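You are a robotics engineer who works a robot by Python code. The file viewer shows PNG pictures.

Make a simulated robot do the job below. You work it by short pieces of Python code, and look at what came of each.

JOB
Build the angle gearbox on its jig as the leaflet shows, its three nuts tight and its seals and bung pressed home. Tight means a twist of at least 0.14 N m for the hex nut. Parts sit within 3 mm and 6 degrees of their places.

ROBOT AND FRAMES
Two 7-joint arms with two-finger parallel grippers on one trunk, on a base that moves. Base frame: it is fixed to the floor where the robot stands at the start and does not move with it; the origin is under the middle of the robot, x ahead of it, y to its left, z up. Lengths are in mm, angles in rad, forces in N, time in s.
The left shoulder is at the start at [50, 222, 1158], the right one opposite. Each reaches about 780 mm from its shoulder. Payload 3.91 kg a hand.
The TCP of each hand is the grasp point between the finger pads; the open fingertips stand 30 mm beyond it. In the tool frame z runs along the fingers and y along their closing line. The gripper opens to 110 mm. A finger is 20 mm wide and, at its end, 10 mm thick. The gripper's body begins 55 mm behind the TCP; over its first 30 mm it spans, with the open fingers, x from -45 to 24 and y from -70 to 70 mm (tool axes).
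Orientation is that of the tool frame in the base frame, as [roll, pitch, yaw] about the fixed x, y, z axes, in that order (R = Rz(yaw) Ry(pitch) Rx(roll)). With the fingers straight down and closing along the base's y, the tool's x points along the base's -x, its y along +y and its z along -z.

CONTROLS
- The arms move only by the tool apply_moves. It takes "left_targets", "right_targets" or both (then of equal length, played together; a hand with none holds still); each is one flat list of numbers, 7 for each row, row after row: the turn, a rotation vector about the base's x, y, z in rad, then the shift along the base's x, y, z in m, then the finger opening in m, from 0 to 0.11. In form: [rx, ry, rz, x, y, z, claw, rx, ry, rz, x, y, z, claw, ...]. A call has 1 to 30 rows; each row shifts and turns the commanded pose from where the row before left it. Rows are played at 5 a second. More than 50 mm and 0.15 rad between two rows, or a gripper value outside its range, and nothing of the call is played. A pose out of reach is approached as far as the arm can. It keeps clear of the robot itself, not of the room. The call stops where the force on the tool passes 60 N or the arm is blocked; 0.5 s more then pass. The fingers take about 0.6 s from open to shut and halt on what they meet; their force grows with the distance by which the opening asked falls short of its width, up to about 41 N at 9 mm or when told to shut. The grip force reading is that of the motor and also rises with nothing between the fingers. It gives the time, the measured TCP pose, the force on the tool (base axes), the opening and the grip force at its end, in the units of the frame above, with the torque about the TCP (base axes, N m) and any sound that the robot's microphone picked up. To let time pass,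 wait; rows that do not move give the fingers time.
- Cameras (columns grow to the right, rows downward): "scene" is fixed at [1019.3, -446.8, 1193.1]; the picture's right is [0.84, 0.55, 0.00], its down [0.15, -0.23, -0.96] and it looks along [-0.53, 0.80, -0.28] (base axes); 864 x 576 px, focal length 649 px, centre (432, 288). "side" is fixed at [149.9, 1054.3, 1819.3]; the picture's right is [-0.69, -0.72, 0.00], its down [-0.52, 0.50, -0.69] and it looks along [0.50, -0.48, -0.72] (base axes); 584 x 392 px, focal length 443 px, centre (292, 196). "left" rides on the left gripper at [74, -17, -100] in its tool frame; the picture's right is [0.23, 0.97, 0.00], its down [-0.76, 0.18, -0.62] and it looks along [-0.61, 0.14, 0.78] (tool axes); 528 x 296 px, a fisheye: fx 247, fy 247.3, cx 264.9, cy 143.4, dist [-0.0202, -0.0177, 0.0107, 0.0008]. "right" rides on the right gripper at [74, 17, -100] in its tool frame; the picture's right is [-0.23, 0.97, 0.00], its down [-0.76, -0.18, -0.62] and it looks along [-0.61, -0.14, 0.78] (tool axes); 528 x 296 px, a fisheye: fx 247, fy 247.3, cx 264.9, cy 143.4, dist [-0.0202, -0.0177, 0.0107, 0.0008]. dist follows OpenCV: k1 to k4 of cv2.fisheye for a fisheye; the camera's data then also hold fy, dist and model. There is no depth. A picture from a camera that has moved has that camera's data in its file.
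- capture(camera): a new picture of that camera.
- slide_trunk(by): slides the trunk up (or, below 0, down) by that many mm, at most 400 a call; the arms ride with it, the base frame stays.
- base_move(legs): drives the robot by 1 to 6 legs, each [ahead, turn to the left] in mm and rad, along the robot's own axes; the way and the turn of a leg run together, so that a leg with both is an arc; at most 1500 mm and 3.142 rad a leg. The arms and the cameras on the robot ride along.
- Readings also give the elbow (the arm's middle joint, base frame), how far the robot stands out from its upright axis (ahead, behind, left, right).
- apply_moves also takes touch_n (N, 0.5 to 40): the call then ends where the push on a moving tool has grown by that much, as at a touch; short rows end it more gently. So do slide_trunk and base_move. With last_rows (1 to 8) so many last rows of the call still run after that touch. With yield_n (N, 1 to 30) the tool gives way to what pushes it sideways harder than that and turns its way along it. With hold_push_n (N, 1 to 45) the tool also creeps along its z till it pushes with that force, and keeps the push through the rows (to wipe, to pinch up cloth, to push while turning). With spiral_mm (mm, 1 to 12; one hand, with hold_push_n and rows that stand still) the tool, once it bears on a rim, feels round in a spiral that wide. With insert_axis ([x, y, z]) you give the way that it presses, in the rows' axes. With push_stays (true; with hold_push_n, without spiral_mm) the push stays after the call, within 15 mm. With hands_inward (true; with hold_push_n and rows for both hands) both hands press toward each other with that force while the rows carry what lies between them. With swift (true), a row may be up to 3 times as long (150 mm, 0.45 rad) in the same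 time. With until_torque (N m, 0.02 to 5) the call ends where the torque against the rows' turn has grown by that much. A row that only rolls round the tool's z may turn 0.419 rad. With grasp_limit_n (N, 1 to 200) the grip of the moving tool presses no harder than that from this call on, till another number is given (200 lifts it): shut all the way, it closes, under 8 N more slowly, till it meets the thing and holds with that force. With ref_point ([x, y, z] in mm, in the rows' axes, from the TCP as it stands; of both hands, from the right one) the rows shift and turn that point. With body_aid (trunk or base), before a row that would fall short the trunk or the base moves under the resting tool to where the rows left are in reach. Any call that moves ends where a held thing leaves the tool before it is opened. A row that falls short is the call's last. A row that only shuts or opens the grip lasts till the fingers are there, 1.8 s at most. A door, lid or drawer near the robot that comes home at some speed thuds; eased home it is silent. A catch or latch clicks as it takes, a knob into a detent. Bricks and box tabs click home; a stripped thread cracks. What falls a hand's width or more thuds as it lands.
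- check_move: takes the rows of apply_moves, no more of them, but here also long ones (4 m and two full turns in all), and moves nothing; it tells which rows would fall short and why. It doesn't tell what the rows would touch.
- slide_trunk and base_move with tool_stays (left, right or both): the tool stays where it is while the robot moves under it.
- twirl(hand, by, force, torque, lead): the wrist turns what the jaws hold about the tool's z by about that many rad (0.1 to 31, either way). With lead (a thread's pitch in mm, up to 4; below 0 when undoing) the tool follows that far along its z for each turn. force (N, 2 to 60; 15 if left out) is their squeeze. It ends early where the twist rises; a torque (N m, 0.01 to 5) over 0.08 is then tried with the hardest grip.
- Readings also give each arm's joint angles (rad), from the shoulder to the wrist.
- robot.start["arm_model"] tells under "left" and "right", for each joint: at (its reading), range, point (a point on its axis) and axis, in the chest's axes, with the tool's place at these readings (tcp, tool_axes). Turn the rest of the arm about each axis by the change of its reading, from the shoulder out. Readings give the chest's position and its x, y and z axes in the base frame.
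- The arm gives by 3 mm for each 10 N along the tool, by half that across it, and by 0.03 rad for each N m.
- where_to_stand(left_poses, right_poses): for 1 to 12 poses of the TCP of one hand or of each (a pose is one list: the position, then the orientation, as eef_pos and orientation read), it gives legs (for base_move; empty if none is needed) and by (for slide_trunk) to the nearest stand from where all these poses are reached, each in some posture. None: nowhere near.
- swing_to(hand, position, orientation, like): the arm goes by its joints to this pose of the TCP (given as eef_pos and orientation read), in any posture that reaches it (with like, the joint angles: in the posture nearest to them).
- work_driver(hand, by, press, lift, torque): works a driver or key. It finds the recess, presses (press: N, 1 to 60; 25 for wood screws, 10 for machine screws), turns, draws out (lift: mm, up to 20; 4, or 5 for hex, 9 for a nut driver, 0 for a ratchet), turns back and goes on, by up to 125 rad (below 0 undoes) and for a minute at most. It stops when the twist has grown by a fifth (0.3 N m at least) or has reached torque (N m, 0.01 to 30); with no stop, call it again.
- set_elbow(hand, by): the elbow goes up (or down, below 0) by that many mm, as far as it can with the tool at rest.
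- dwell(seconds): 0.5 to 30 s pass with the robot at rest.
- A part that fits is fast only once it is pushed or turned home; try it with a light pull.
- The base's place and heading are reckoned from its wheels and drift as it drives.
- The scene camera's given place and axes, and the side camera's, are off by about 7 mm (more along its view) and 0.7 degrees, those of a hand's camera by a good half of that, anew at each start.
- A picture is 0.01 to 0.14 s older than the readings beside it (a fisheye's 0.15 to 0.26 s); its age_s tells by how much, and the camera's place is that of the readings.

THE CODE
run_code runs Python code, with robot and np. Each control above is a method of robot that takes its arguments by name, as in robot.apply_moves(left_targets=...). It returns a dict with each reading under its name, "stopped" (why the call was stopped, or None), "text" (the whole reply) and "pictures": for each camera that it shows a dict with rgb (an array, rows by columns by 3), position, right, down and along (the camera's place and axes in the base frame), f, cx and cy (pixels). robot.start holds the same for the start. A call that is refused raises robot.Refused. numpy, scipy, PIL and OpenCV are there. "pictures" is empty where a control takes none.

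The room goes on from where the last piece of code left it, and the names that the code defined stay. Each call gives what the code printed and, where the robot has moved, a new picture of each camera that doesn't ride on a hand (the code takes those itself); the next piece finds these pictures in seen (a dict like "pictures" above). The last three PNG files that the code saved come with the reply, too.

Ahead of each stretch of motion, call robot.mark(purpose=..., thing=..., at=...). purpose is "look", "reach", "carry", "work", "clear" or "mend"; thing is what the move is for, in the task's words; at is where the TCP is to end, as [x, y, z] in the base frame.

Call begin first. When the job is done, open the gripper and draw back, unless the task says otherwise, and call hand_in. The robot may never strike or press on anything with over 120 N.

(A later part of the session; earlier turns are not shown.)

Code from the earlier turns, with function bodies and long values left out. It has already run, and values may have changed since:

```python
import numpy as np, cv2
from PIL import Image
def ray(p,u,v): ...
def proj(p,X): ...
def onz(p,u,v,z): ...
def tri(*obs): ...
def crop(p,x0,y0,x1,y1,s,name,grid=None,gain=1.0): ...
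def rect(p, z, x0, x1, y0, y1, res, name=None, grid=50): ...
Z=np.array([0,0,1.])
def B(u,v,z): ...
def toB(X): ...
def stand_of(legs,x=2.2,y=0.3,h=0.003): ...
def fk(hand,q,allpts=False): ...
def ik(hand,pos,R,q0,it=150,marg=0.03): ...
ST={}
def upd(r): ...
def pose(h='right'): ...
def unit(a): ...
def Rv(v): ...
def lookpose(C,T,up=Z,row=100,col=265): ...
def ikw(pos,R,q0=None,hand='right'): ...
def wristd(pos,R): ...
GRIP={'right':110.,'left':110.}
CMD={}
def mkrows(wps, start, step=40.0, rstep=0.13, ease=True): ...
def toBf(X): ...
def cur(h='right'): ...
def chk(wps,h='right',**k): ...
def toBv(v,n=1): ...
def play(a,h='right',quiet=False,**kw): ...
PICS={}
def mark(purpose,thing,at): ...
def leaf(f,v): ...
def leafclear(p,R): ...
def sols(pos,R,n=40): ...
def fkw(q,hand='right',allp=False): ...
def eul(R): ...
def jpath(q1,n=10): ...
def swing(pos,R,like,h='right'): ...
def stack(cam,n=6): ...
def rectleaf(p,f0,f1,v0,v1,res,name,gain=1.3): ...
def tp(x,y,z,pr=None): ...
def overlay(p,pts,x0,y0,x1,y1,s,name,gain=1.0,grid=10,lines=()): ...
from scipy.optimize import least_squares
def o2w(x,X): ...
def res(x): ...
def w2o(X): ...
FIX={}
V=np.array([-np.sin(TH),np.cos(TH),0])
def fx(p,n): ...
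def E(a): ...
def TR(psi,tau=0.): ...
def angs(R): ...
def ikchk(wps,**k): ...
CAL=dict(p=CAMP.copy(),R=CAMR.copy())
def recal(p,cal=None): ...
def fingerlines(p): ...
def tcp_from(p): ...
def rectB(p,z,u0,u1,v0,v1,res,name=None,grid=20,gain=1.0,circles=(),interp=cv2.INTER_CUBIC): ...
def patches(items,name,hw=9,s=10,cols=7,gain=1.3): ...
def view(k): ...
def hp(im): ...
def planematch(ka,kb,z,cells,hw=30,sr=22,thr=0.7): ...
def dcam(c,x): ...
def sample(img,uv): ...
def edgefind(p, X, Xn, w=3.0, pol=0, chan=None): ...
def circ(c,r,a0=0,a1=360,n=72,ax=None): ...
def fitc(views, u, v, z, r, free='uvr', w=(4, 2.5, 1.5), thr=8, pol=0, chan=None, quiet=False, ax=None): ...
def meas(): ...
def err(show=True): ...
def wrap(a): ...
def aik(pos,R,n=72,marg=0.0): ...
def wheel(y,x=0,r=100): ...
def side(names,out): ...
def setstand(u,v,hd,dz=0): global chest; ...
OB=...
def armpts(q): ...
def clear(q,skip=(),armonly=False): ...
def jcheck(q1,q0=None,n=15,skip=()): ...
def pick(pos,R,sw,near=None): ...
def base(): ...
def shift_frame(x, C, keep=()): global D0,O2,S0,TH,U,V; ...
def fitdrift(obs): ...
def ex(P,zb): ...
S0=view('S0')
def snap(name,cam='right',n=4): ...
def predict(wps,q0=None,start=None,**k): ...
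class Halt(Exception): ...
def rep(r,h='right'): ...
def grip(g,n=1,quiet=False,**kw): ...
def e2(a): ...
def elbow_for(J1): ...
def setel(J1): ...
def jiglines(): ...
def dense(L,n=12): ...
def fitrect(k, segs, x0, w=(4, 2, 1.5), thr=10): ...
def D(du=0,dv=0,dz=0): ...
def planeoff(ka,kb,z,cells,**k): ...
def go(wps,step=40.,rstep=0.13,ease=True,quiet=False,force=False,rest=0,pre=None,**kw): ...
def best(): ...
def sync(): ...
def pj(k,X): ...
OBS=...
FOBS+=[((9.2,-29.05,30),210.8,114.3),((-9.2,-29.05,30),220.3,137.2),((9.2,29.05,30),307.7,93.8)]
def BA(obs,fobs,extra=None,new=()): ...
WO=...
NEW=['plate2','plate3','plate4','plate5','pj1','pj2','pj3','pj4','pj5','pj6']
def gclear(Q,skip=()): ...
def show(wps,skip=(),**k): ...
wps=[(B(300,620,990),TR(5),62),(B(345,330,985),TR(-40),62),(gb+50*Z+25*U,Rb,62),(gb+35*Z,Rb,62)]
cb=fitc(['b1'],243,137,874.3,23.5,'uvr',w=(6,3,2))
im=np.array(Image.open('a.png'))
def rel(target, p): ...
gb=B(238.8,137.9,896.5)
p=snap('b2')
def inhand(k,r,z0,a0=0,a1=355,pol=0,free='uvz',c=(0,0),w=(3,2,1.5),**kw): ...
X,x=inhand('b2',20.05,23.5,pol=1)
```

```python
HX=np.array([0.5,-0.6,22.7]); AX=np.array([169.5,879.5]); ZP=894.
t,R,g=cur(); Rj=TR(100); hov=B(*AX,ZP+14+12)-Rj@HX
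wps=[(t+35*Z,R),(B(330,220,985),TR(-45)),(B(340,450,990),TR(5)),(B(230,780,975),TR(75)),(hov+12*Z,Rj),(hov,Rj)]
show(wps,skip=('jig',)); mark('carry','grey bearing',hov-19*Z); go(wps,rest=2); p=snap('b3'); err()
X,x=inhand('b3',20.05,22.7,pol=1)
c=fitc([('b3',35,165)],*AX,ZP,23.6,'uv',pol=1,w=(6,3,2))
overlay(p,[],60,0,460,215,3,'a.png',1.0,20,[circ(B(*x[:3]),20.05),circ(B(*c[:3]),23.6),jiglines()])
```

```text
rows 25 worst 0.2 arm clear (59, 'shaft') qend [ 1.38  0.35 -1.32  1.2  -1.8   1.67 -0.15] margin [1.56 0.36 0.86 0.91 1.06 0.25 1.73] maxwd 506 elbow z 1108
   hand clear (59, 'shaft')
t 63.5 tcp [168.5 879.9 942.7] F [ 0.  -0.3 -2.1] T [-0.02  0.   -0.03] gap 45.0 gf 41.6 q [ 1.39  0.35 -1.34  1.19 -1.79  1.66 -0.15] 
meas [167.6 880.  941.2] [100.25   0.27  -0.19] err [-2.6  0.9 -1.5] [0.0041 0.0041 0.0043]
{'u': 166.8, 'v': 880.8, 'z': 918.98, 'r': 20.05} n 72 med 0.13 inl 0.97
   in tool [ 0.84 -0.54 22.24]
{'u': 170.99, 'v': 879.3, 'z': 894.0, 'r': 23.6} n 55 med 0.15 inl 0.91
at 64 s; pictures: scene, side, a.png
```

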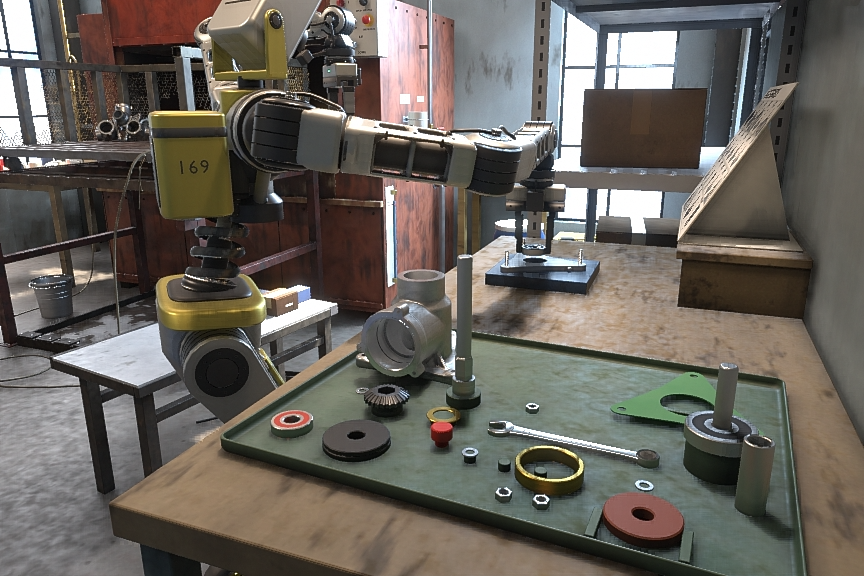

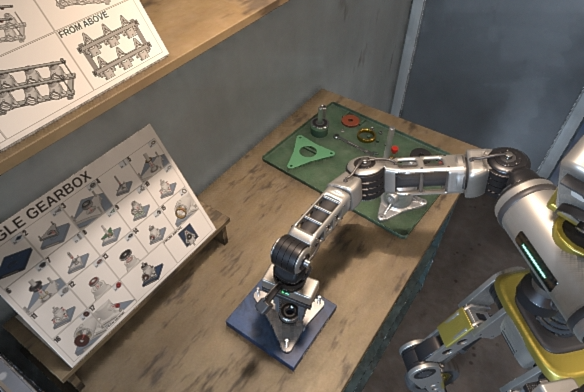

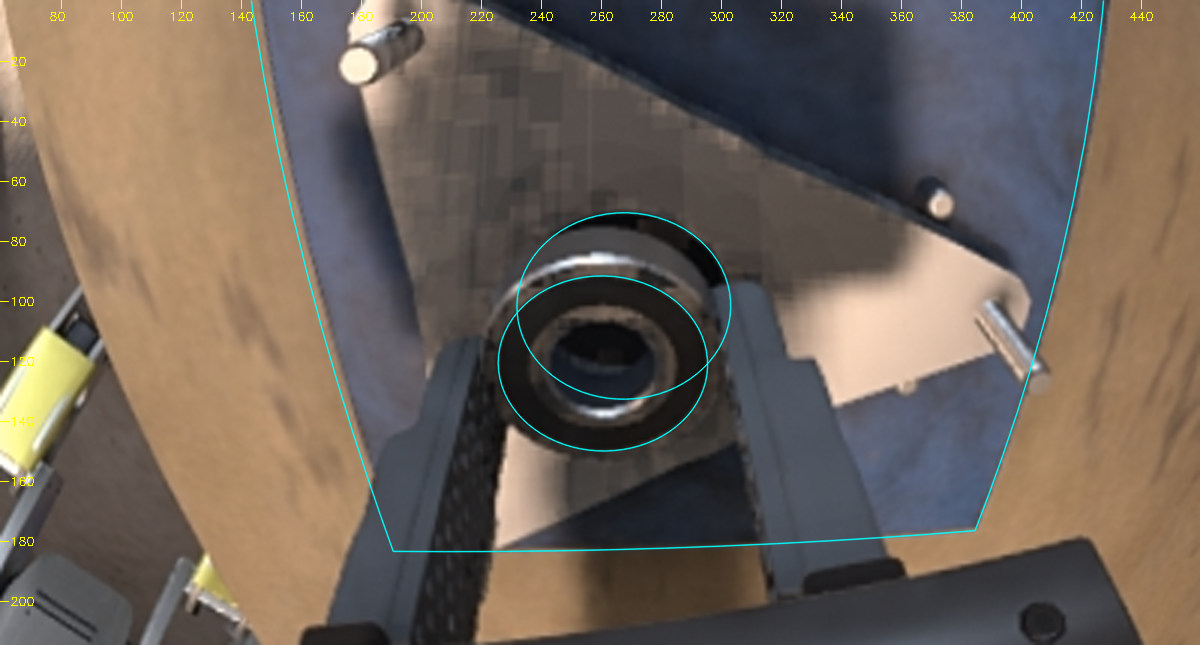

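```python
hl,hw=95.15,90.3
xj=fitrect('b3',[((-hl,-30),(-hl,80),(-1,0),30),((hl,-50),(hl,80),(1,0),30),((-40,-hw),(-70,-hw),(0,-1),10),((0,-hw),(30,-hw),(0,-1),10)],[190.5,880,0,882.2])
x6=fitrect('pj6',[((-70,hw),(30,hw),(0,1),30),((-90,-hw),(-35,-hw),(0,-1),15),((-10,-hw),(70,-hw),(0,-1),15),((-hl,70),(-hl,20),(-1,0),15),((-hl,-20),(-hl,-80),(-1,0),15)],[189,880,0,882.2])
c6=fitc([('pj6',-170,170)],*AX,x6[3]+12,23.6,'uvr',pol=1); print('bore rel jig',c6[:2]-x6[:2])
c=fitc([('b3',35,165)],*AX,xj[3]+12,c6[3],'uv',pol=1); print('by edges',xj[:2]+c6[:2]-x6[:2],'by arc',c[:2],'bearing',x[:3])
```

```text
b3 [191.1019 880.656   -0.0047 881.722 ] 72 0.12
pj6 [188.6929 879.8728   0.0003 882.2266] 88 0.18
{'u': 169.18, 'v': 879.55, 'z': 894.23, 'r': 23.75} n 71 med 0.11 inl 1.0
bore rel jig [-19.51492531  -0.31928321]
{'u': 170.97, 'v': 879.02, 'z': 893.72, 'r': 23.75} n 53 med 0.14 inl 0.92
by edges [171.58693363 880.33673406] by arc [170.96817727 879.01731325] bearing [166.80303808 880.80021518 918.97848756]
at 64 s; pictures: none, as the robot has not moved
```

```python
t,R,g=cur(); t1=t+D(4.3,-1.2)
go([(t1-6*Z,R)],step=5,ease=False,quiet=True)
r=go([(t1-21*Z,R)],step=3,ease=False,touch_n=6)
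p=snap('b4'); print(toB(p['tcp'][0])); X,x=inhand('b4',20.05,22.7,pol=1)
overlay(p,[],160,50,370,190,4,'a.png',1.3,20,[])
```

```text
t 65.7 tcp [176.1 880.6 929. ] F [ 0.5 -0.4 -0.1] T [ 0.01 -0.03 -0.01] gap 45.0 gf 40.7 q [ 1.38  0.35 -1.34  1.17 -1.8   1.64 -0.18] stopped in row 5 (right hand): the force on the tool changed by as much as was asked; the commanded pose now lies on the row's line, as far along as the tool got
[176.  880.1 929.8]
{'u': 175.27, 'v': 880.92, 'z': 907.5, 'r': 20.05} n 72 med 0.13 inl 1.0
   in tool [ 0.8  -0.55 22.3 ]
at 66 s; pictures: scene, side, a.png
```

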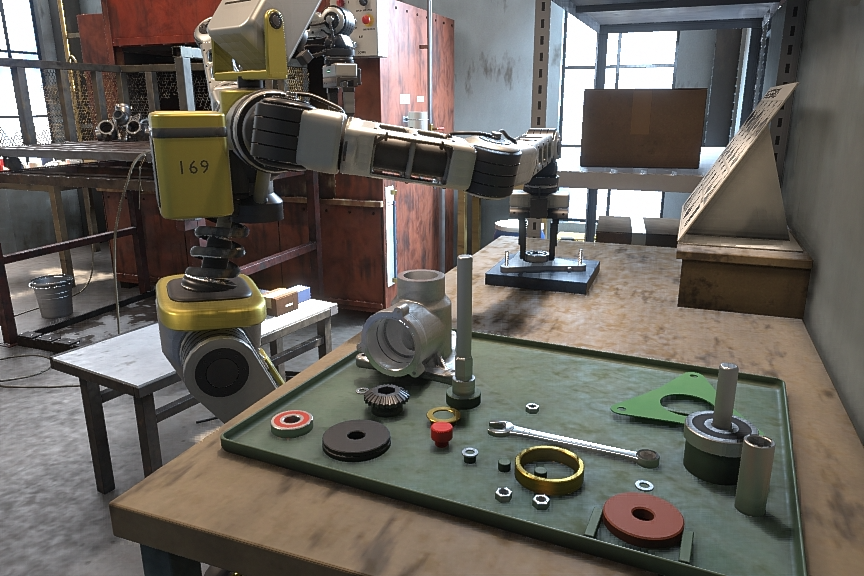

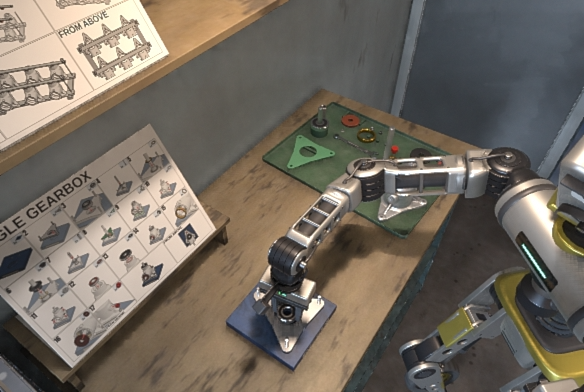

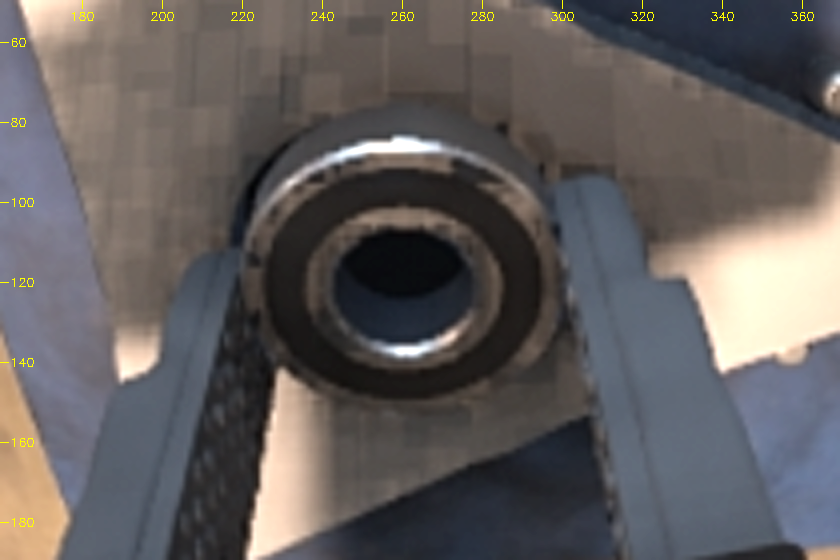

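```python
def play(a,h='right',quiet=False,**kw):
    a=np.array(a,float).reshape(-1,7); p,R,g=cur(h)
    n=len(a); parts=np.array_split(np.arange(n),int(np.ceil(n/30)))
    for idx in parts:
        r=upd(robot.apply_moves(**{h+'_targets':[float(x) for x in a[idx].ravel()]},**kw)); path=[(p,R)]
        off=R.T@np.array(kw['ref_point']) if 'ref_point' in kw else np.zeros(3)
        for row in a[idx]:
            c=p+R@off+row[3:6]*1000; R=Rv(row[:3])@R; p=c-R@off; path.append((p,R))
        GRIP[h]=a[idx][-1,6]*1000; CMD[h]=(p,R); m=pose(h)[0]
        if "on the row's line" in r['text']:
            d=unit(path[-1][0]-path[0][0]) if np.linalg.norm(path[-1][0]-path[0][0])>0 else Z
            CMD[h]=(path[0][0]+d*((m-path[0][0])@d),path[0][1])
        elif r['stopped'] or 'measured one' in r['text'] or any(k in kw for k in('hold_push_n','yield_n')): CMD.pop(h,None)
        if r['stopped']: break
    if not quiet: rep(r,h)
    return r
tc=t1+(pose()[0][2]-t1[2])*Z+D(-0.6,1.9); CMD['right']=(tc,R); print(toB(tc))
tg=B(171.2,879.5,0)-R@np.array([0.8,-0.55,0]); tg[2]=tc[2]+2; print(toB(tg))
go([(tc+2*Z,R),(tg,R)],step=3,ease=False,rest=1); err()
grip(0,n=2); err()
p=snap('b5'); X,x=inhand('b5',20.05,22.7,pol=1)
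xj=fitrect('b5',[((-hl,-30),(-hl,70),(-1,0),30),((hl,-50),(hl,70),(1,0),30),((-40,-hw),(-70,-hw),(0,-1),10),((0,-hw),(30,-hw),(0,-1),10)],[190.5,880,0,882.2]); print('need',xj[:2]+[-19.6,-0.7]-x[:2])
```

```text
[173.9 879.8 929. ]
[171.9 878.8 931. ]
t 66.6 tcp [174.  880.5 932.5] F [-1.  -1.1 -1.9] T [-0.03 -0.04 -0.01] gap 45.0 gf 41.1 q [ 1.38  0.35 -1.34  1.18 -1.79  1.65 -0.17] 
meas [173.6 879.  931.6] [100.2    0.28  -0.24] err [1.8 0.2 0.6] [0.0041 0.005  0.0035]
t 67.1 tcp [174.1 880.3 932.7] F [ 0.2 -0.1 -1.6] T [-0.03  0.02  0.01] gap 45.0 gf 41.3 q [ 1.38  0.35 -1.34  1.18 -1.79  1.65 -0.17] 
meas [173.5 879.1 932.1] [100.18   0.31  -0.23] err [1.7 0.3 1.1] [0.0046 0.0049 0.0031]
{'u': 172.74, 'v': 879.93, 'z': 909.79, 'r': 20.05} n 72 med 0.15 inl 0.97
   in tool [ 0.8  -0.56 22.29]
b5 [191.3621 881.0021  -0.0023 882.3715] 76 0.16
need [-0.98087089  0.37278021]
at 67 s; pictures: scene, side
```

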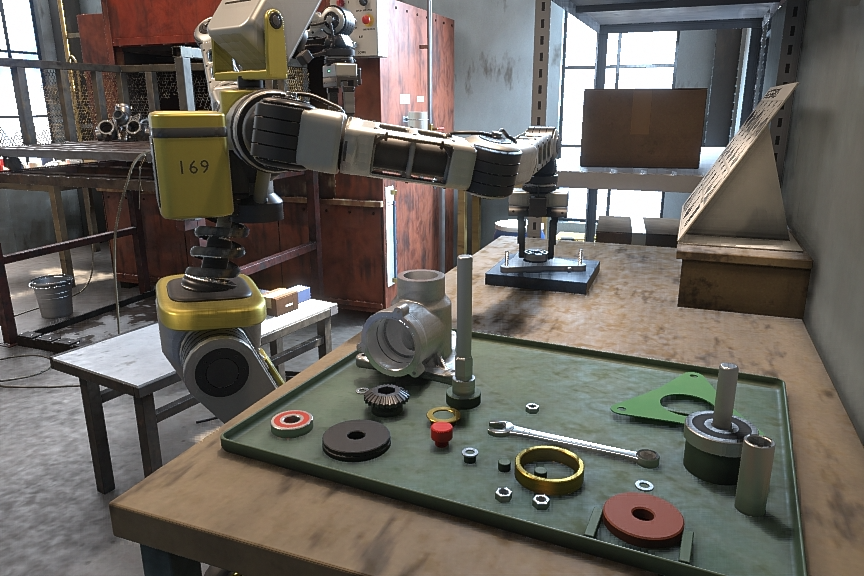

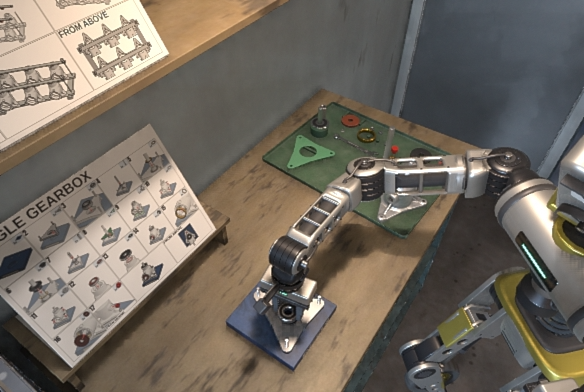

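```python
t,R,g=cur(); t1=t+D(-1.2,0.2)
go([(t1,R)],quiet=True)
r=go([(t1-12*Z,R)],step=3,ease=False,touch_n=6); err()
```

```text
t 69.0 tcp [173.3 878.5 928.3] F [ 0.2 -0.7 -1.6] T [-0.01  0.    0.02] gap 45.0 gf 41.6 q [ 1.38  0.35 -1.35  1.18 -1.8   1.64 -0.16] stopped in row 4 (right hand): the force on the tool changed by as much as was asked; the commanded pose now lies on the row's line, as far along as the tool got
meas [173.1 878.1 927.1] [100.21  -0.27  -0.09] err [ 2.4 -1.  -1.2] [-0.0049  0.0007  0.0037]
at 69 s; pictures: scene, side
```

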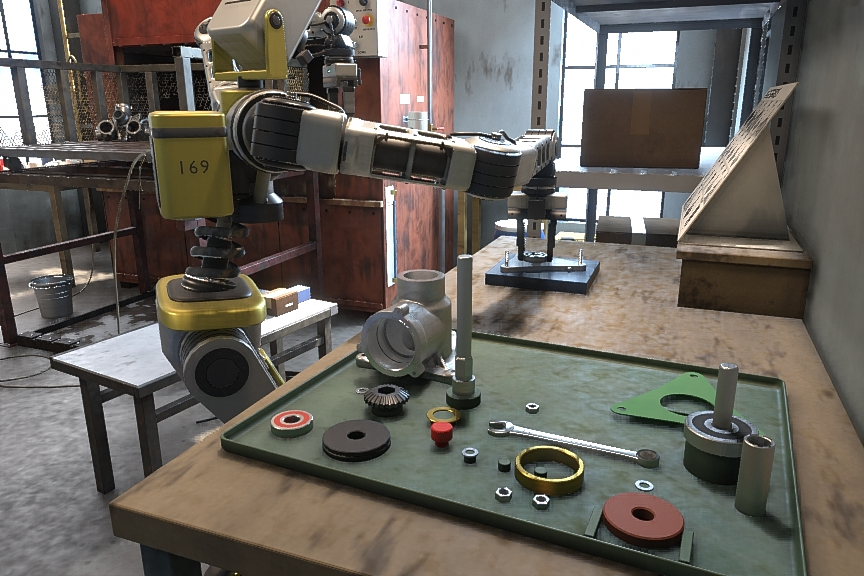

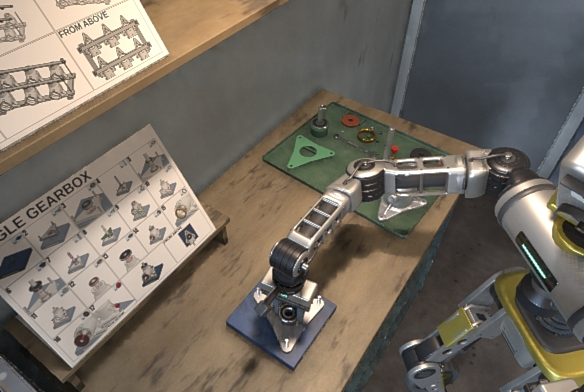

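```python
r=play([[0,0,0,0,0,0,0]]*3,hold_push_n=12,spiral_mm=3); 
p=snap('b6'); print(toB(p['tcp'][0]),angs(p['tcp'][1])); X,x=inhand('b6',20.05,22.7,pol=1)
Sn=snap('s_now','scene'); crop(Sn,490,230,600,290,7,'a.png',gain=1.2); crop(p,160,50,370,190,3,'b.png',20,1.3); side(['a.png','b.png'],'c.png')
```

```text
t 76.1 tcp [173.9 880.7 927.4] F [-3.4 -1.8  2.5] T [-0.03 -0.06 -0.03] gap 45.0 gf 40.9 q [ 1.38  0.35 -1.35  1.17 -1.79  1.64 -0.2 ] the right tool went since the first touch: [0.7, 0.7, 0.2] | stopped in row 3 (right hand): it sank and bears again, or is held from two sides; the commanded pose is now the measured one
[174.1 877.7 927.3] (np.float64(101.93), np.float64(0.02), np.float64(-0.41))
{'u': 173.22, 'v': 878.27, 'z': 905.05, 'r': 20.05} n 72 med 0.17 inl 0.99
   in tool [ 0.78 -0.56 22.26]
at 76 s; pictures: scene, side, c.png
```

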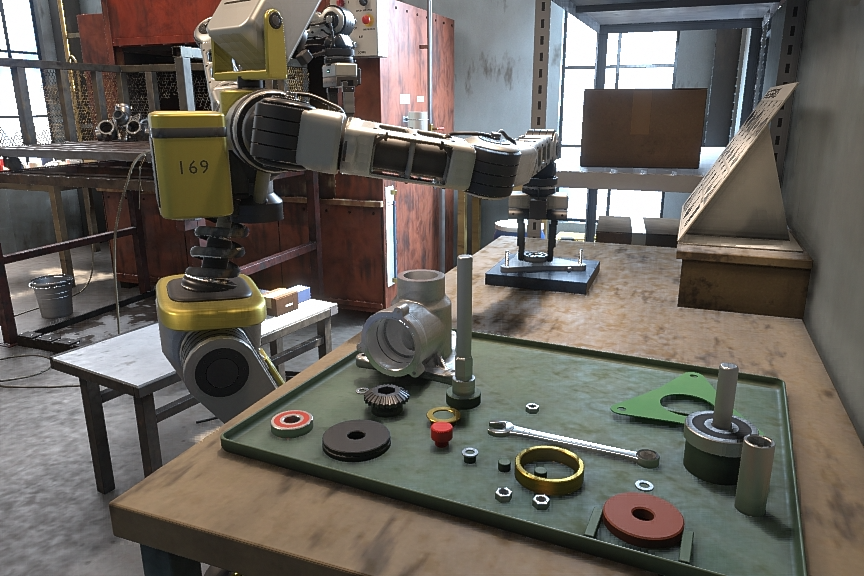

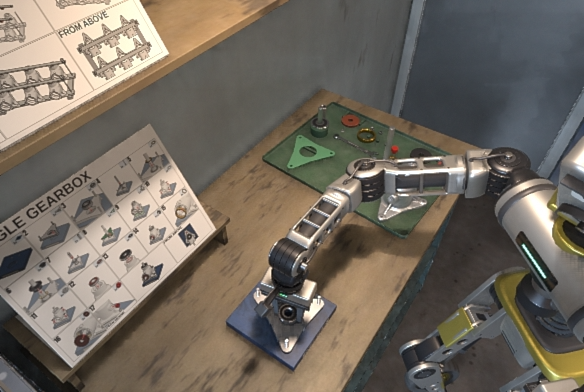

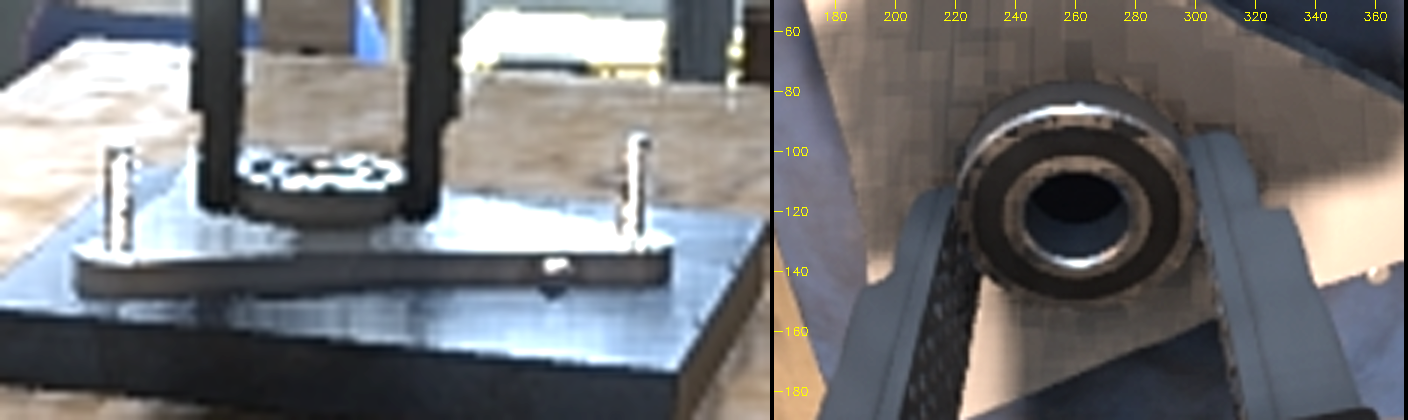

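```python
r=play([[0,0,0,0,0,0,0]]*8,hold_push_n=30)
p=snap('b7'); print(toB(p['tcp'][0]),angs(p['tcp'][1])); X,x=inhand('b7',20.05,22.7,pol=1)
```

```text
t 77.8 tcp [173.7 880.6 927.2] F [-2.7 -7.6 28.4] T [-0.26 -0.    0.01] gap 45.0 gf 40.7 q [ 1.37  0.35 -1.35  1.16 -1.8   1.63 -0.2 ] 
[172.9 878.6 927.6] (np.float64(101.86), np.float64(0.1), np.float64(0.03))
{'u': 172.21, 'v': 879.26, 'z': 905.24, 'r': 20.05} n 72 med 0.14 inl 1.0
   in tool [ 0.77 -0.56 22.32]
at 78 s; pictures: scene, side
```

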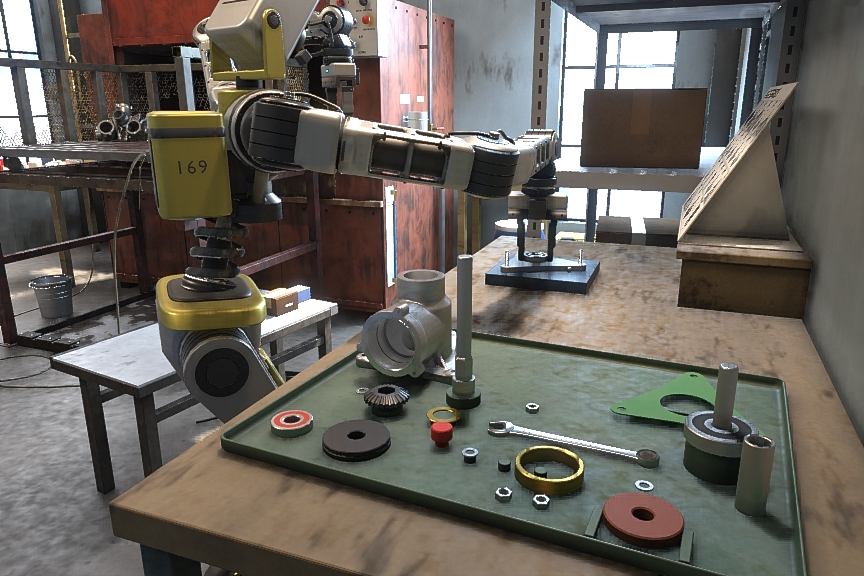

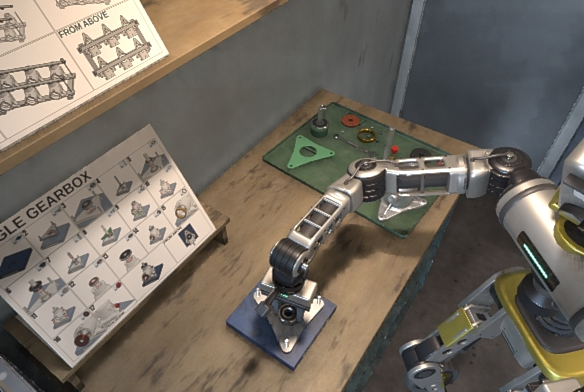

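```python
r=grip(0); 
if toBv(ST['right_wrist_force'])[2]>8:
    play([[0,0,0,0,0,0.008,0]]+[[0,0,0,0,0,0,0]])
mark('clear','grey bearing',pose()[0]+40*Z)
grip(54); p=snap('b8'); print(toB(p['tcp'][0])); X,x=inhand('b8',20.05,33,pol=1,w=(8,4,2,1.5))
Sn=snap('s_now','scene'); crop(Sn,490,230,600,290,7,'a.png',gain=1.2); crop(p,160,50,370,190,3,'b.png',20,1.3); side(['a.png','b.png'],'c.png')
```

```text
t 78.1 tcp [173.7 880.7 927.2] F [-2.2 -7.2 27.8] T [-0.29 -0.02  0.02] gap 45.0 gf 40.9 q [ 1.37  0.35 -1.35  1.16 -1.8   1.63 -0.2 ] 
t 78.7 tcp [173.7 880.7 927.2] F [-2.4 -7.8 14.4] T [-0.05 -0.21  0.03] gap 45.0 gf 41.1 q [ 1.38  0.35 -1.35  1.16 -1.8   1.64 -0.2 ] 
t 80.0 tcp [173.8 880.8 927.7] F [-0.  -0.6 -1.1] T [0.   0.01 0.01] gap 54.1 gf 0.1 q [ 1.38  0.35 -1.36  1.17 -1.79  1.64 -0.19] 
[172.9 877.9 927.8]
{'u': 172.0, 'v': 878.5, 'z': 893.87, 'r': 20.05} n 70 med 0.16 inl 0.97
   in tool [ 0.94 -0.75 33.94]
at 80 s; pictures: scene, side, c.png
```

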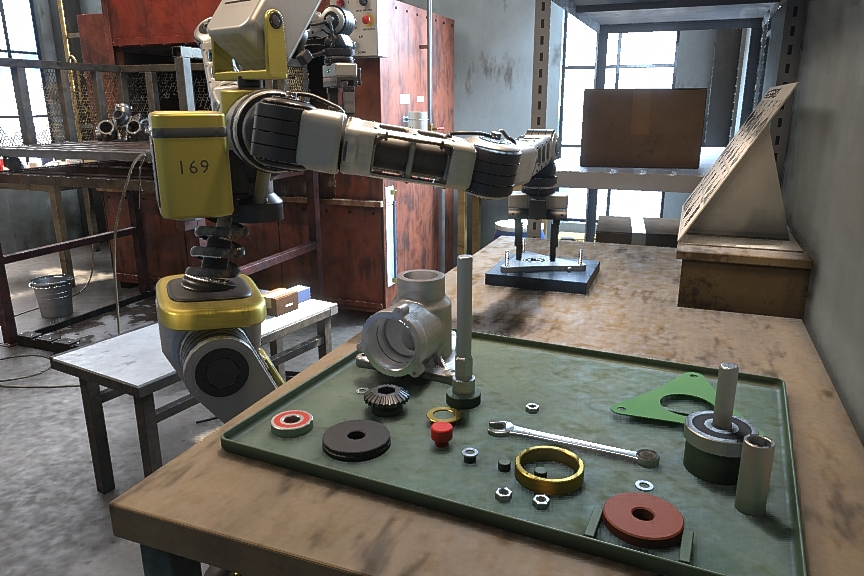

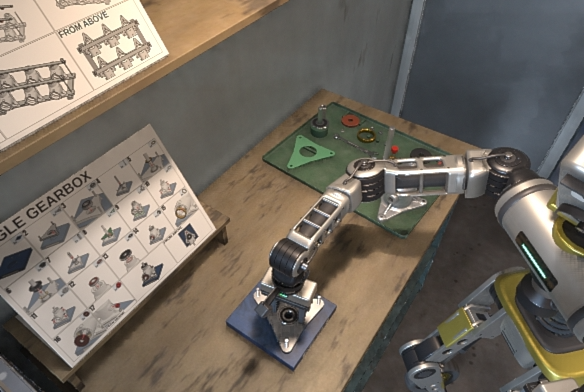

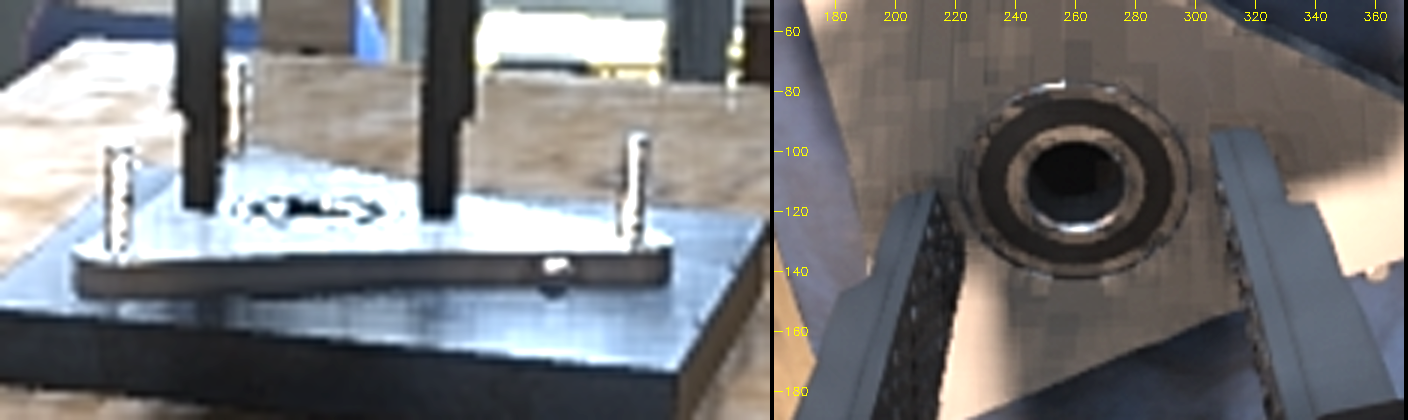

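```python
N=[('P2','b3',372.7,67),('sB2','b3',178.7,21.3),('sA2','b3',405,126),('nut2','b1',167.2,80.3),('nut3','b1',130.5,83.7),('wa1','b1',229.8,136),('wa3','b1',87,139),('bu','b1',273.5,163.7),('rb','b1',436,139),('nut2','S0',503.3,491.3),('nut3','S0',540.7,498.8),('wa1','S0',469.5,451.5),('tu','b1',13.5,172),('tu','S0',759,440.5)]
patches([(a+k[:6],PICS[k],(u,v)) for a,k,u,v in N],'a.png',gain=1.3)
```

```text
at 80 s; pictures: a.png
```

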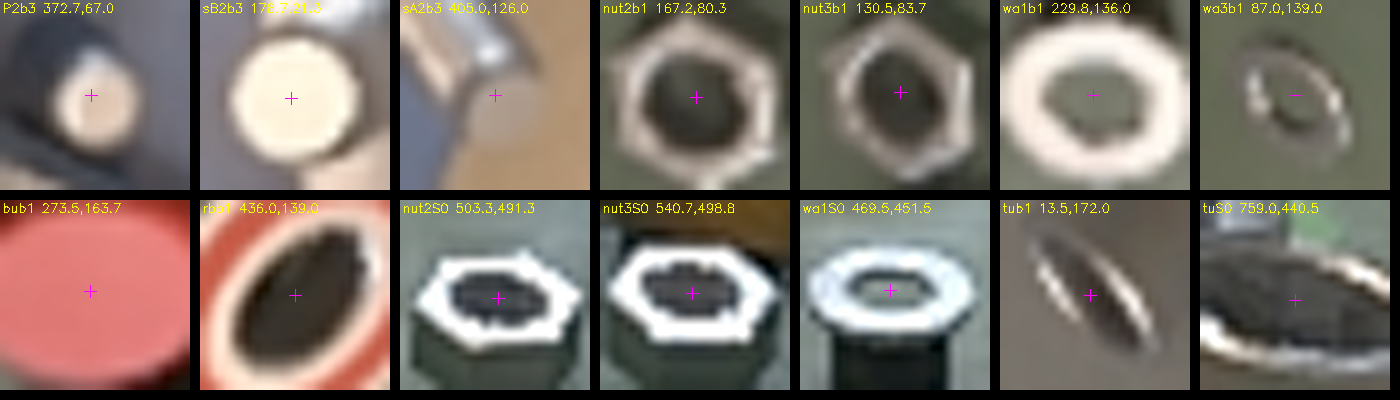

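```python
OBS+=[('P2','b3',373.1,67.8),('sB2','b3',178.9,21.4),('sA2','b3',405.8,127.6),('sA2','s_pl',580.7,249),('nut2','b1',167.1,80.9),('nut3','b1',130.5,84.5),('wa1','b1',230.3,136.6),('wa3','b1',87.3,139.4),('bu','b1',273.3,163.8),('rb','b1',436.4,139.4),('nut2','S0',503.4,491.4),('nut3','S0',540.6,498.7),('wa1','S0',469.7,451.4),('tu','b1',13.8,172),('tu','S0',759,440.3)]
NEW+=['b1','b2','b3','b4','b5','b6','b7','b8']
ex0=ex
def ex(P,zb): return np.r_[ex0(P,zb),(P['J1'][2]-885.2)/0.2,(P['sA2'][2]-P['sB2'][2])/.1,(P['sC2'][2]-P['sB2'][2])/.1,(P['sA2'][2]-P['J1'][2]-40)/1]
FO2=[((x*1.02,y+np.sign(y)*1.1,z),u,v) for (x,y,z),u,v in FOBS]
cal,fx_,PT,x,C=BA(OBS+WO,FO2,ex,NEW); CAL.update(cal); FIX.update(fx_); shift_frame(x,C,keep=NEW)
print(base(),{k:toB(v).tolist() for k,v in PT.items()})
X,x=inhand('b8',20.05,31,pol=1,w=(4,2,1.5)); print(toB(PICS['b8']['tcp'][0]))
for k in([('pj5',-20,175)],[('pj6',-170,170)]): fitc(k,171,880,897.3,23.6,'uvr',w=(6,4,2,1.5),pol=1)
fitc([('b3',35,165)],171,880,897.3,23.7,'uv',pol=1,w=(5,3,2))
```

```text
{'D0': 0.45, 'S0': 0.59, 'b1': 0.34, 'b3': 0.25, 'jig1': 0.17, 'jig2': 0.28, 'pj1': 0.15, 'pj2': 0.19, 'pj3': 0.28, 'pj5': 0.35, 'pj6': 0.26, 'plate2': 0.6, 'plate3': 0.25, 'plate4': 0.06, 's_pl': 0.57, 'tray1b': 0.37, 'fing': 0.48, 'plane': 0.02, 'prior': 0.59, 'extra': 0.23}
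cam [ 5.0001  2.715   1.9802 -0.0025 -0.0025 -0.0045] sd [0.429  0.3891 0.3934 0.0019 0.0028 0.0019] zb 860.67 0.53 drift [-0.8302  3.4776 -0.0026] [1.8292 2.5296 0.0039]
fing [-0.  -0.1  0.2  0.2 -0.2 -0.1 -0.   0.2 -0.1 -0.6  0.1  0.   0.4  0.1]
  b1 [0.3 0.  0.3] [ 0.0007 -0.0024 -0.0004];  b3 [ 0.1 -0.   0.8] [ 0.0001 -0.0012 -0.0003];  jig1 [ 2.1 -1.6 -0.4] [-0.0018 -0.0072  0.0006];  jig2 [-1.   0.7 -0.7] [-0.0002 -0.0115  0.0069];  pj1 [-1.5 -4.   1.5] [-0.0043  0.0014  0.0205];  pj2 [ 0.1 -0.7  0.1] [-0.0003 -0.0001 -0.0005];  pj3 [ 0.   0.3 -0.2] [-0.001  -0.0002 -0.0005];  pj5 [-0.1  0.6  0.4] [ 0.0007 -0.0004  0.0007];  pj6 [ 0.   0.2 -0.6] [0.0006 0.0006 0.    ];  plate2 [-0.5 -0.3 -0.6] [-0.0006 -0.0005 -0.0012];  plate3 [ 0.2 -0.1  0. ] [-0.0004  0.0001  0.0071];  plate4 [0.3 0.3 2.4] [ 0.0002 -0.0002  0.0005];  tray1b [-0.5  1.5  0.5] [0.005  0.0059 0.0024];
(array([-293.5,  569.2]), np.float64(45.4)) {'J1': [285.6, 968.5, 885.2], 'J2': [285.6, 788.1, 885.2], 'J3': [95.2, 789.3, 885.1], 'J4': [95.8, 969.6, 885.2], 'P1': [242.3, 853.7, 894.0], 'P2': [242.2, 903.1, 894.0], 'bu': [230.1, 192.5, 883.6], 'gA': [467.0, 443.3, 873.3], 'gB': [393.6, 319.5, 873.3], 'gC': [521.3, 310.9, 873.3], 'hB': [188.5, 341.5, 875.3], 'ht': [129.3, 387.3, 982.7], 'nut2': [313.1, 125.7, 868.8], 'nut3': [346.0, 126.7, 869.0], 'pc': [296.5, 370.7, 888.7], 'rb': [69.3, 168.0, 873.9], 'sA': [301.9, 460.7, 916.3], 'sA2': [258.9, 876.5, 925.9], 'sB': [228.8, 336.3, 916.3], 'sB2': [131.3, 942.6, 925.9], 'sC': [356.7, 328.1, 916.3], 'sC2': [129.4, 814.4, 925.9], 'sh': [219.7, 291.2, 1037.4], 'tu': [513.0, 185.7, 927.4], 'wa1': [266.0, 174.6, 872.0], 'wa3': [426.6, 188.6, 864.0]}
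{'u': 171.44, 'v': 877.93, 'z': 896.7, 'r': 20.05} n 70 med 0.15 inl 0.97
   in tool [ 2.68 -0.37 31.1 ]
[172.3 875.5 927.8]
{'u': 171.59, 'v': 877.31, 'z': 897.3, 'r': 23.5} n 63 med 0.14 inl 0.94
{'u': 170.51, 'v': 877.84, 'z': 897.3, 'r': 23.73} n 71 med 0.13 inl 1.0
{'u': 170.43, 'v': 878.76, 'z': 897.3, 'r': 23.7} n 55 med 0.17 inl 0.87
at 80 s; pictures: none, as the robot has not moved
```

```python
AX=np.array([170.9,878.0]); ZP=897.3
OB.update(shaft=(220,291,9,1038),hous=(129,387,45,983),hside=(130,335,45,960),jig=(171,878,95,927),tube=(513,186,13,928))
sync(); t,R,g=cur(); Rs=TR(90); gs=B(219.7,291.2,1024)
wps=[(t+45*Z,R,54),(B(200,740,1015),TR(97),48),(gs+32*V,Rs,40)]
show(wps,skip=('jig','shaft')); mark('reach','shaft',gs); go(wps,rest=2); p=snap('s1'); err()
c=fitc(['s1'],219.7,291.2,1037.4,7,'uvr',w=(8,4,2))
overlay(p,[],140,0,400,215,3.5,'a.png',1.2,20,[circ(B(*c[:3]),c[3])])
```

```text
rows 17 worst 0.0 arm clear (54, 'shaft') qend [ 1.36  2.16 -1.27  2.01 -1.41  1.64 -0.91] margin [1.5  0.41 1.23 0.4  1.09 0.18 2.09] maxwd 510 elbow z 1116
   hand clear (10, 'hous')
t 83.9 tcp [ 218.6  323.9 1015.4] F [ 0.1  0.2 -0.4] T [-0.02 -0.02  0.04] gap 40.0 gf 0.0 q [ 1.36  2.17 -1.29  2.01 -1.42  1.62 -0.92] 
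meas [ 218.1  322.7 1016.5] [90.18  0.15 -0.2 ] err [-1.6 -0.5 -7.5] [0.0027 0.0035 0.0031]
{'u': 223.79, 'v': 289.02, 'z': 1037.4, 'r': 10.24} n 27 med 0.26 inl 0.67
at 84 s; pictures: scene, side, a.png
```

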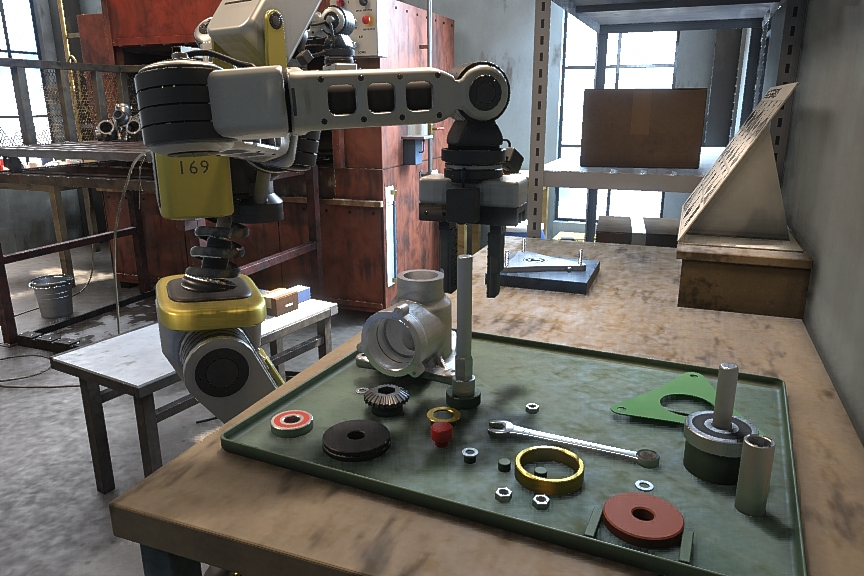

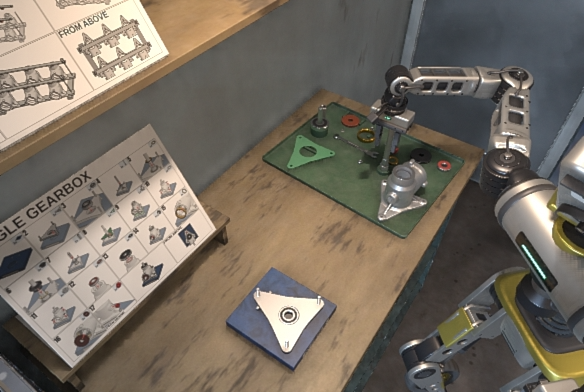

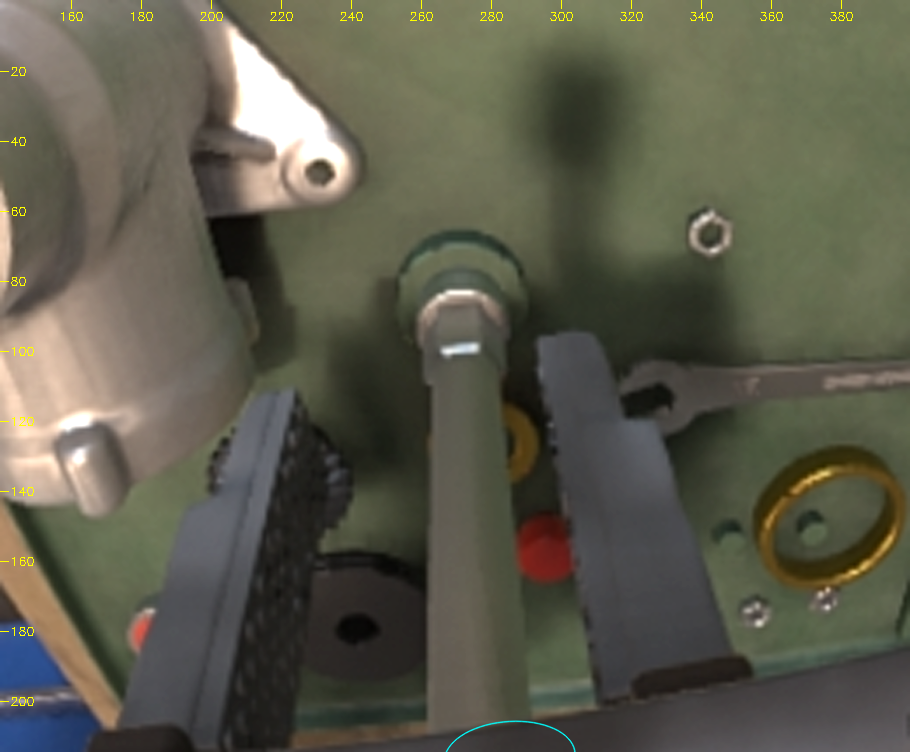

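```python
sync()
def onv(p,a,b,v): o,d=ray(p,a,b); return toB(o+d*(v-toBf(o)[1])/(d@V))
def cyl(p,u,v,r,z0,z1,n=20):
    c=toBf(p['position'])[:2]-np.array([u,v]); d=np.linalg.norm(c); a=np.arctan2(c[1],c[0]); b=np.arccos(r/d)
    return [np.array([B(u+r*np.cos(a+s*b),v+r*np.sin(a+s*b),z) for z in np.linspace(z0,z1,n)]) for s in(1,-1)]
def fitcyl(views,u,v,r,free='uvr',w=(5,2.5,1.5),thr=6):
    x=dict(u=u,v=v,r=r)
    for ww in w:
        Es=[[edgefind(view(k),a,b,ww) for a,b in zip(cyl(view(k),x['u'],x['v'],x['r'],z0,z1),cyl(view(k),x['u'],x['v'],x['r']+1,z0,z1))] for k,z0,z1 in views]
        def res(y):
            d=dict(x); d.update(zip(free,y)); o=[]
            for (k,z0,z1),Ek in zip(views,Es):
                for L,(e,n,st) in zip(cyl(view(k),d['u'],d['v'],d['r'],z0,z1),Ek): o.append(((proj(view(k),L)-e)*n).sum(1)[st>thr])
            return np.concatenate(o)
        s=least_squares(res,[x[k] for k in free],loss='cauchy',f_scale=.4); x.update(zip(free,s.x))
    print({k:round(float(a),2) for k,a in x.items()},len(res(s.x)),np.median(np.abs(res(s.x))).round(2)); return np.array([x['u'],x['v'],x['r']])
fitcyl([('s1',950,1020)],219.7,291.2,7.5,'ur'); fitcyl([('S0',950,1030)],219.7,291.2,7.5,'ur'); cs=fitcyl([('s1',950,1020),('plate3',950,985)],219.7,291.2,7.5,'uvr')
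for nm,q in[('cup bottom',(463,401)),('cup top',(463,393.3)),('collar top',(463.3,377.3)),('hex top',(463.6,357.5))]: print(nm,onv(S0,*q,291.2))
fitc([('s1',20,160)],219.7,291.2,877,18.5,'uvr')
crop(p,245,60,300,125,9,'a.png',10,1.4); crop(S0,440,345,490,412,9,'b.png',10,1.3); crop(PICS['plate1'],385,0,460,60,8,'d.png',10,1.3); side(['a.png','b.png','d.png'],'c.png')
```

```text
{'u': 219.64, 'v': 291.2, 'r': 8.6} 40 0.22
{'u': 219.85, 'v': 291.2, 'r': 8.29} 40 0.13
{'u': 220.5, 'v': 296.3, 'r': 8.25} 65 0.15
cup bottom [220.  291.2 864.8]
cup top [219.9 291.2 874.5]
collar top [220.  291.2 894.4]
hex top [220.2 291.2 918.8]
{'u': 219.67, 'v': 291.01, 'z': 877.0, 'r': 19.32} n 72 med 0.23 inl 0.96
at 84 s; pictures: c.png
```

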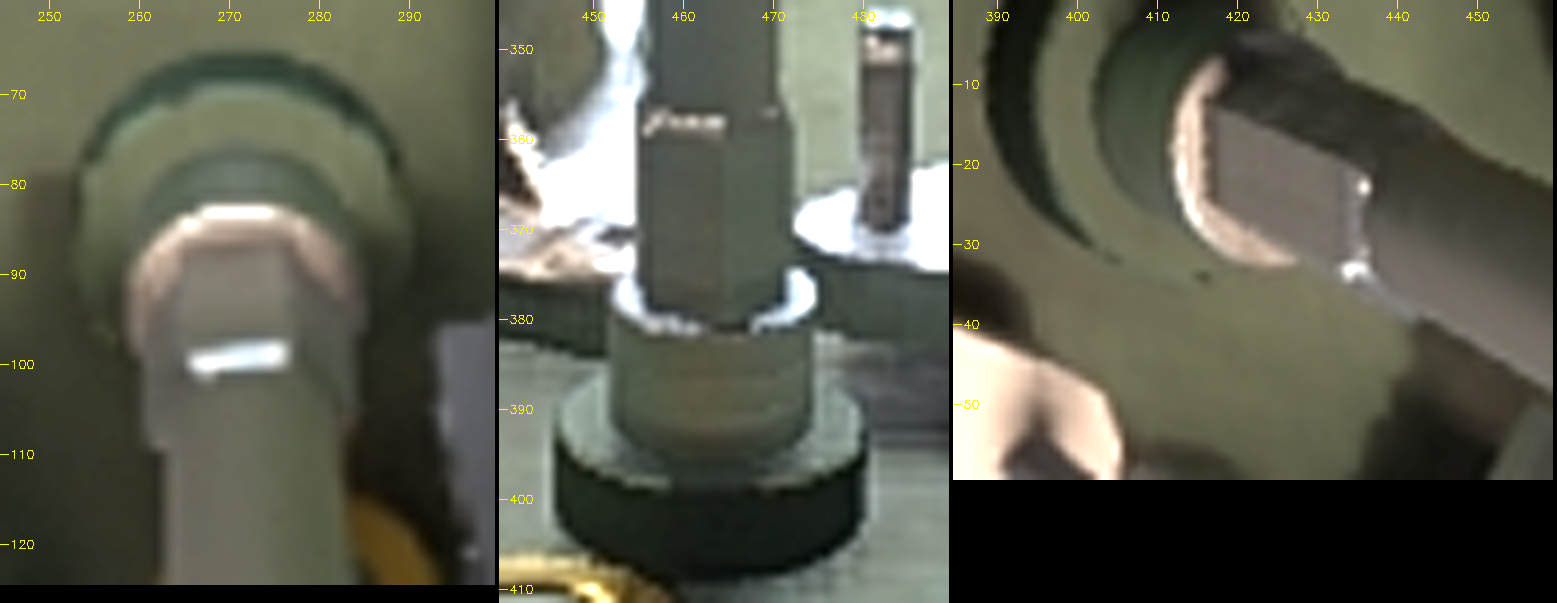

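```python
gs=B(219.7,291.1,1018); go([(gs,Rs,34)],step=15,quiet=True); grip(0); p=snap('s2'); err()
mark('carry','shaft',B(*AX,1040))
go([(gs+45*Z,Rs)],step=18,rest=2); p=snap('s3'); err(); Sn=snap('s_sh','scene')
crop(p,230,50,300,130,7,'a.png',10,1.4); crop(Sn,435,300,495,412,6,'b.png',10,1.3); side(['a.png','b.png'],'c.png')
```

```text
t 85.5 tcp [ 220.6  290.3 1016. ] F [1.8 0.2 0.6] T [ 0.07 -0.07 -0.02] gap 16.5 gf 40.9 q [ 1.36  2.22 -1.32  1.95 -1.42  1.61 -1.03] 
meas [ 218.7  288.9 1015.9] [89.69  0.24 -0.08] err [-1.  -2.2 -2.1] [ 0.0042  0.0014 -0.0055]
t 86.6 tcp [ 220.3  290.5 1061.3] F [ 0.1 -0.4 -3.2] T [ 0.01 -0.02  0.  ] gap 16.5 gf 41.0 q [ 1.33  2.21 -1.14  1.9  -1.36  1.74 -1.03] 
meas [ 220.3  290.1 1061.9] [89.7   0.08 -0.23] err [ 0.6 -1.  -1.1] [ 0.0014  0.0039 -0.0052]
at 87 s; pictures: scene, side, c.png
```

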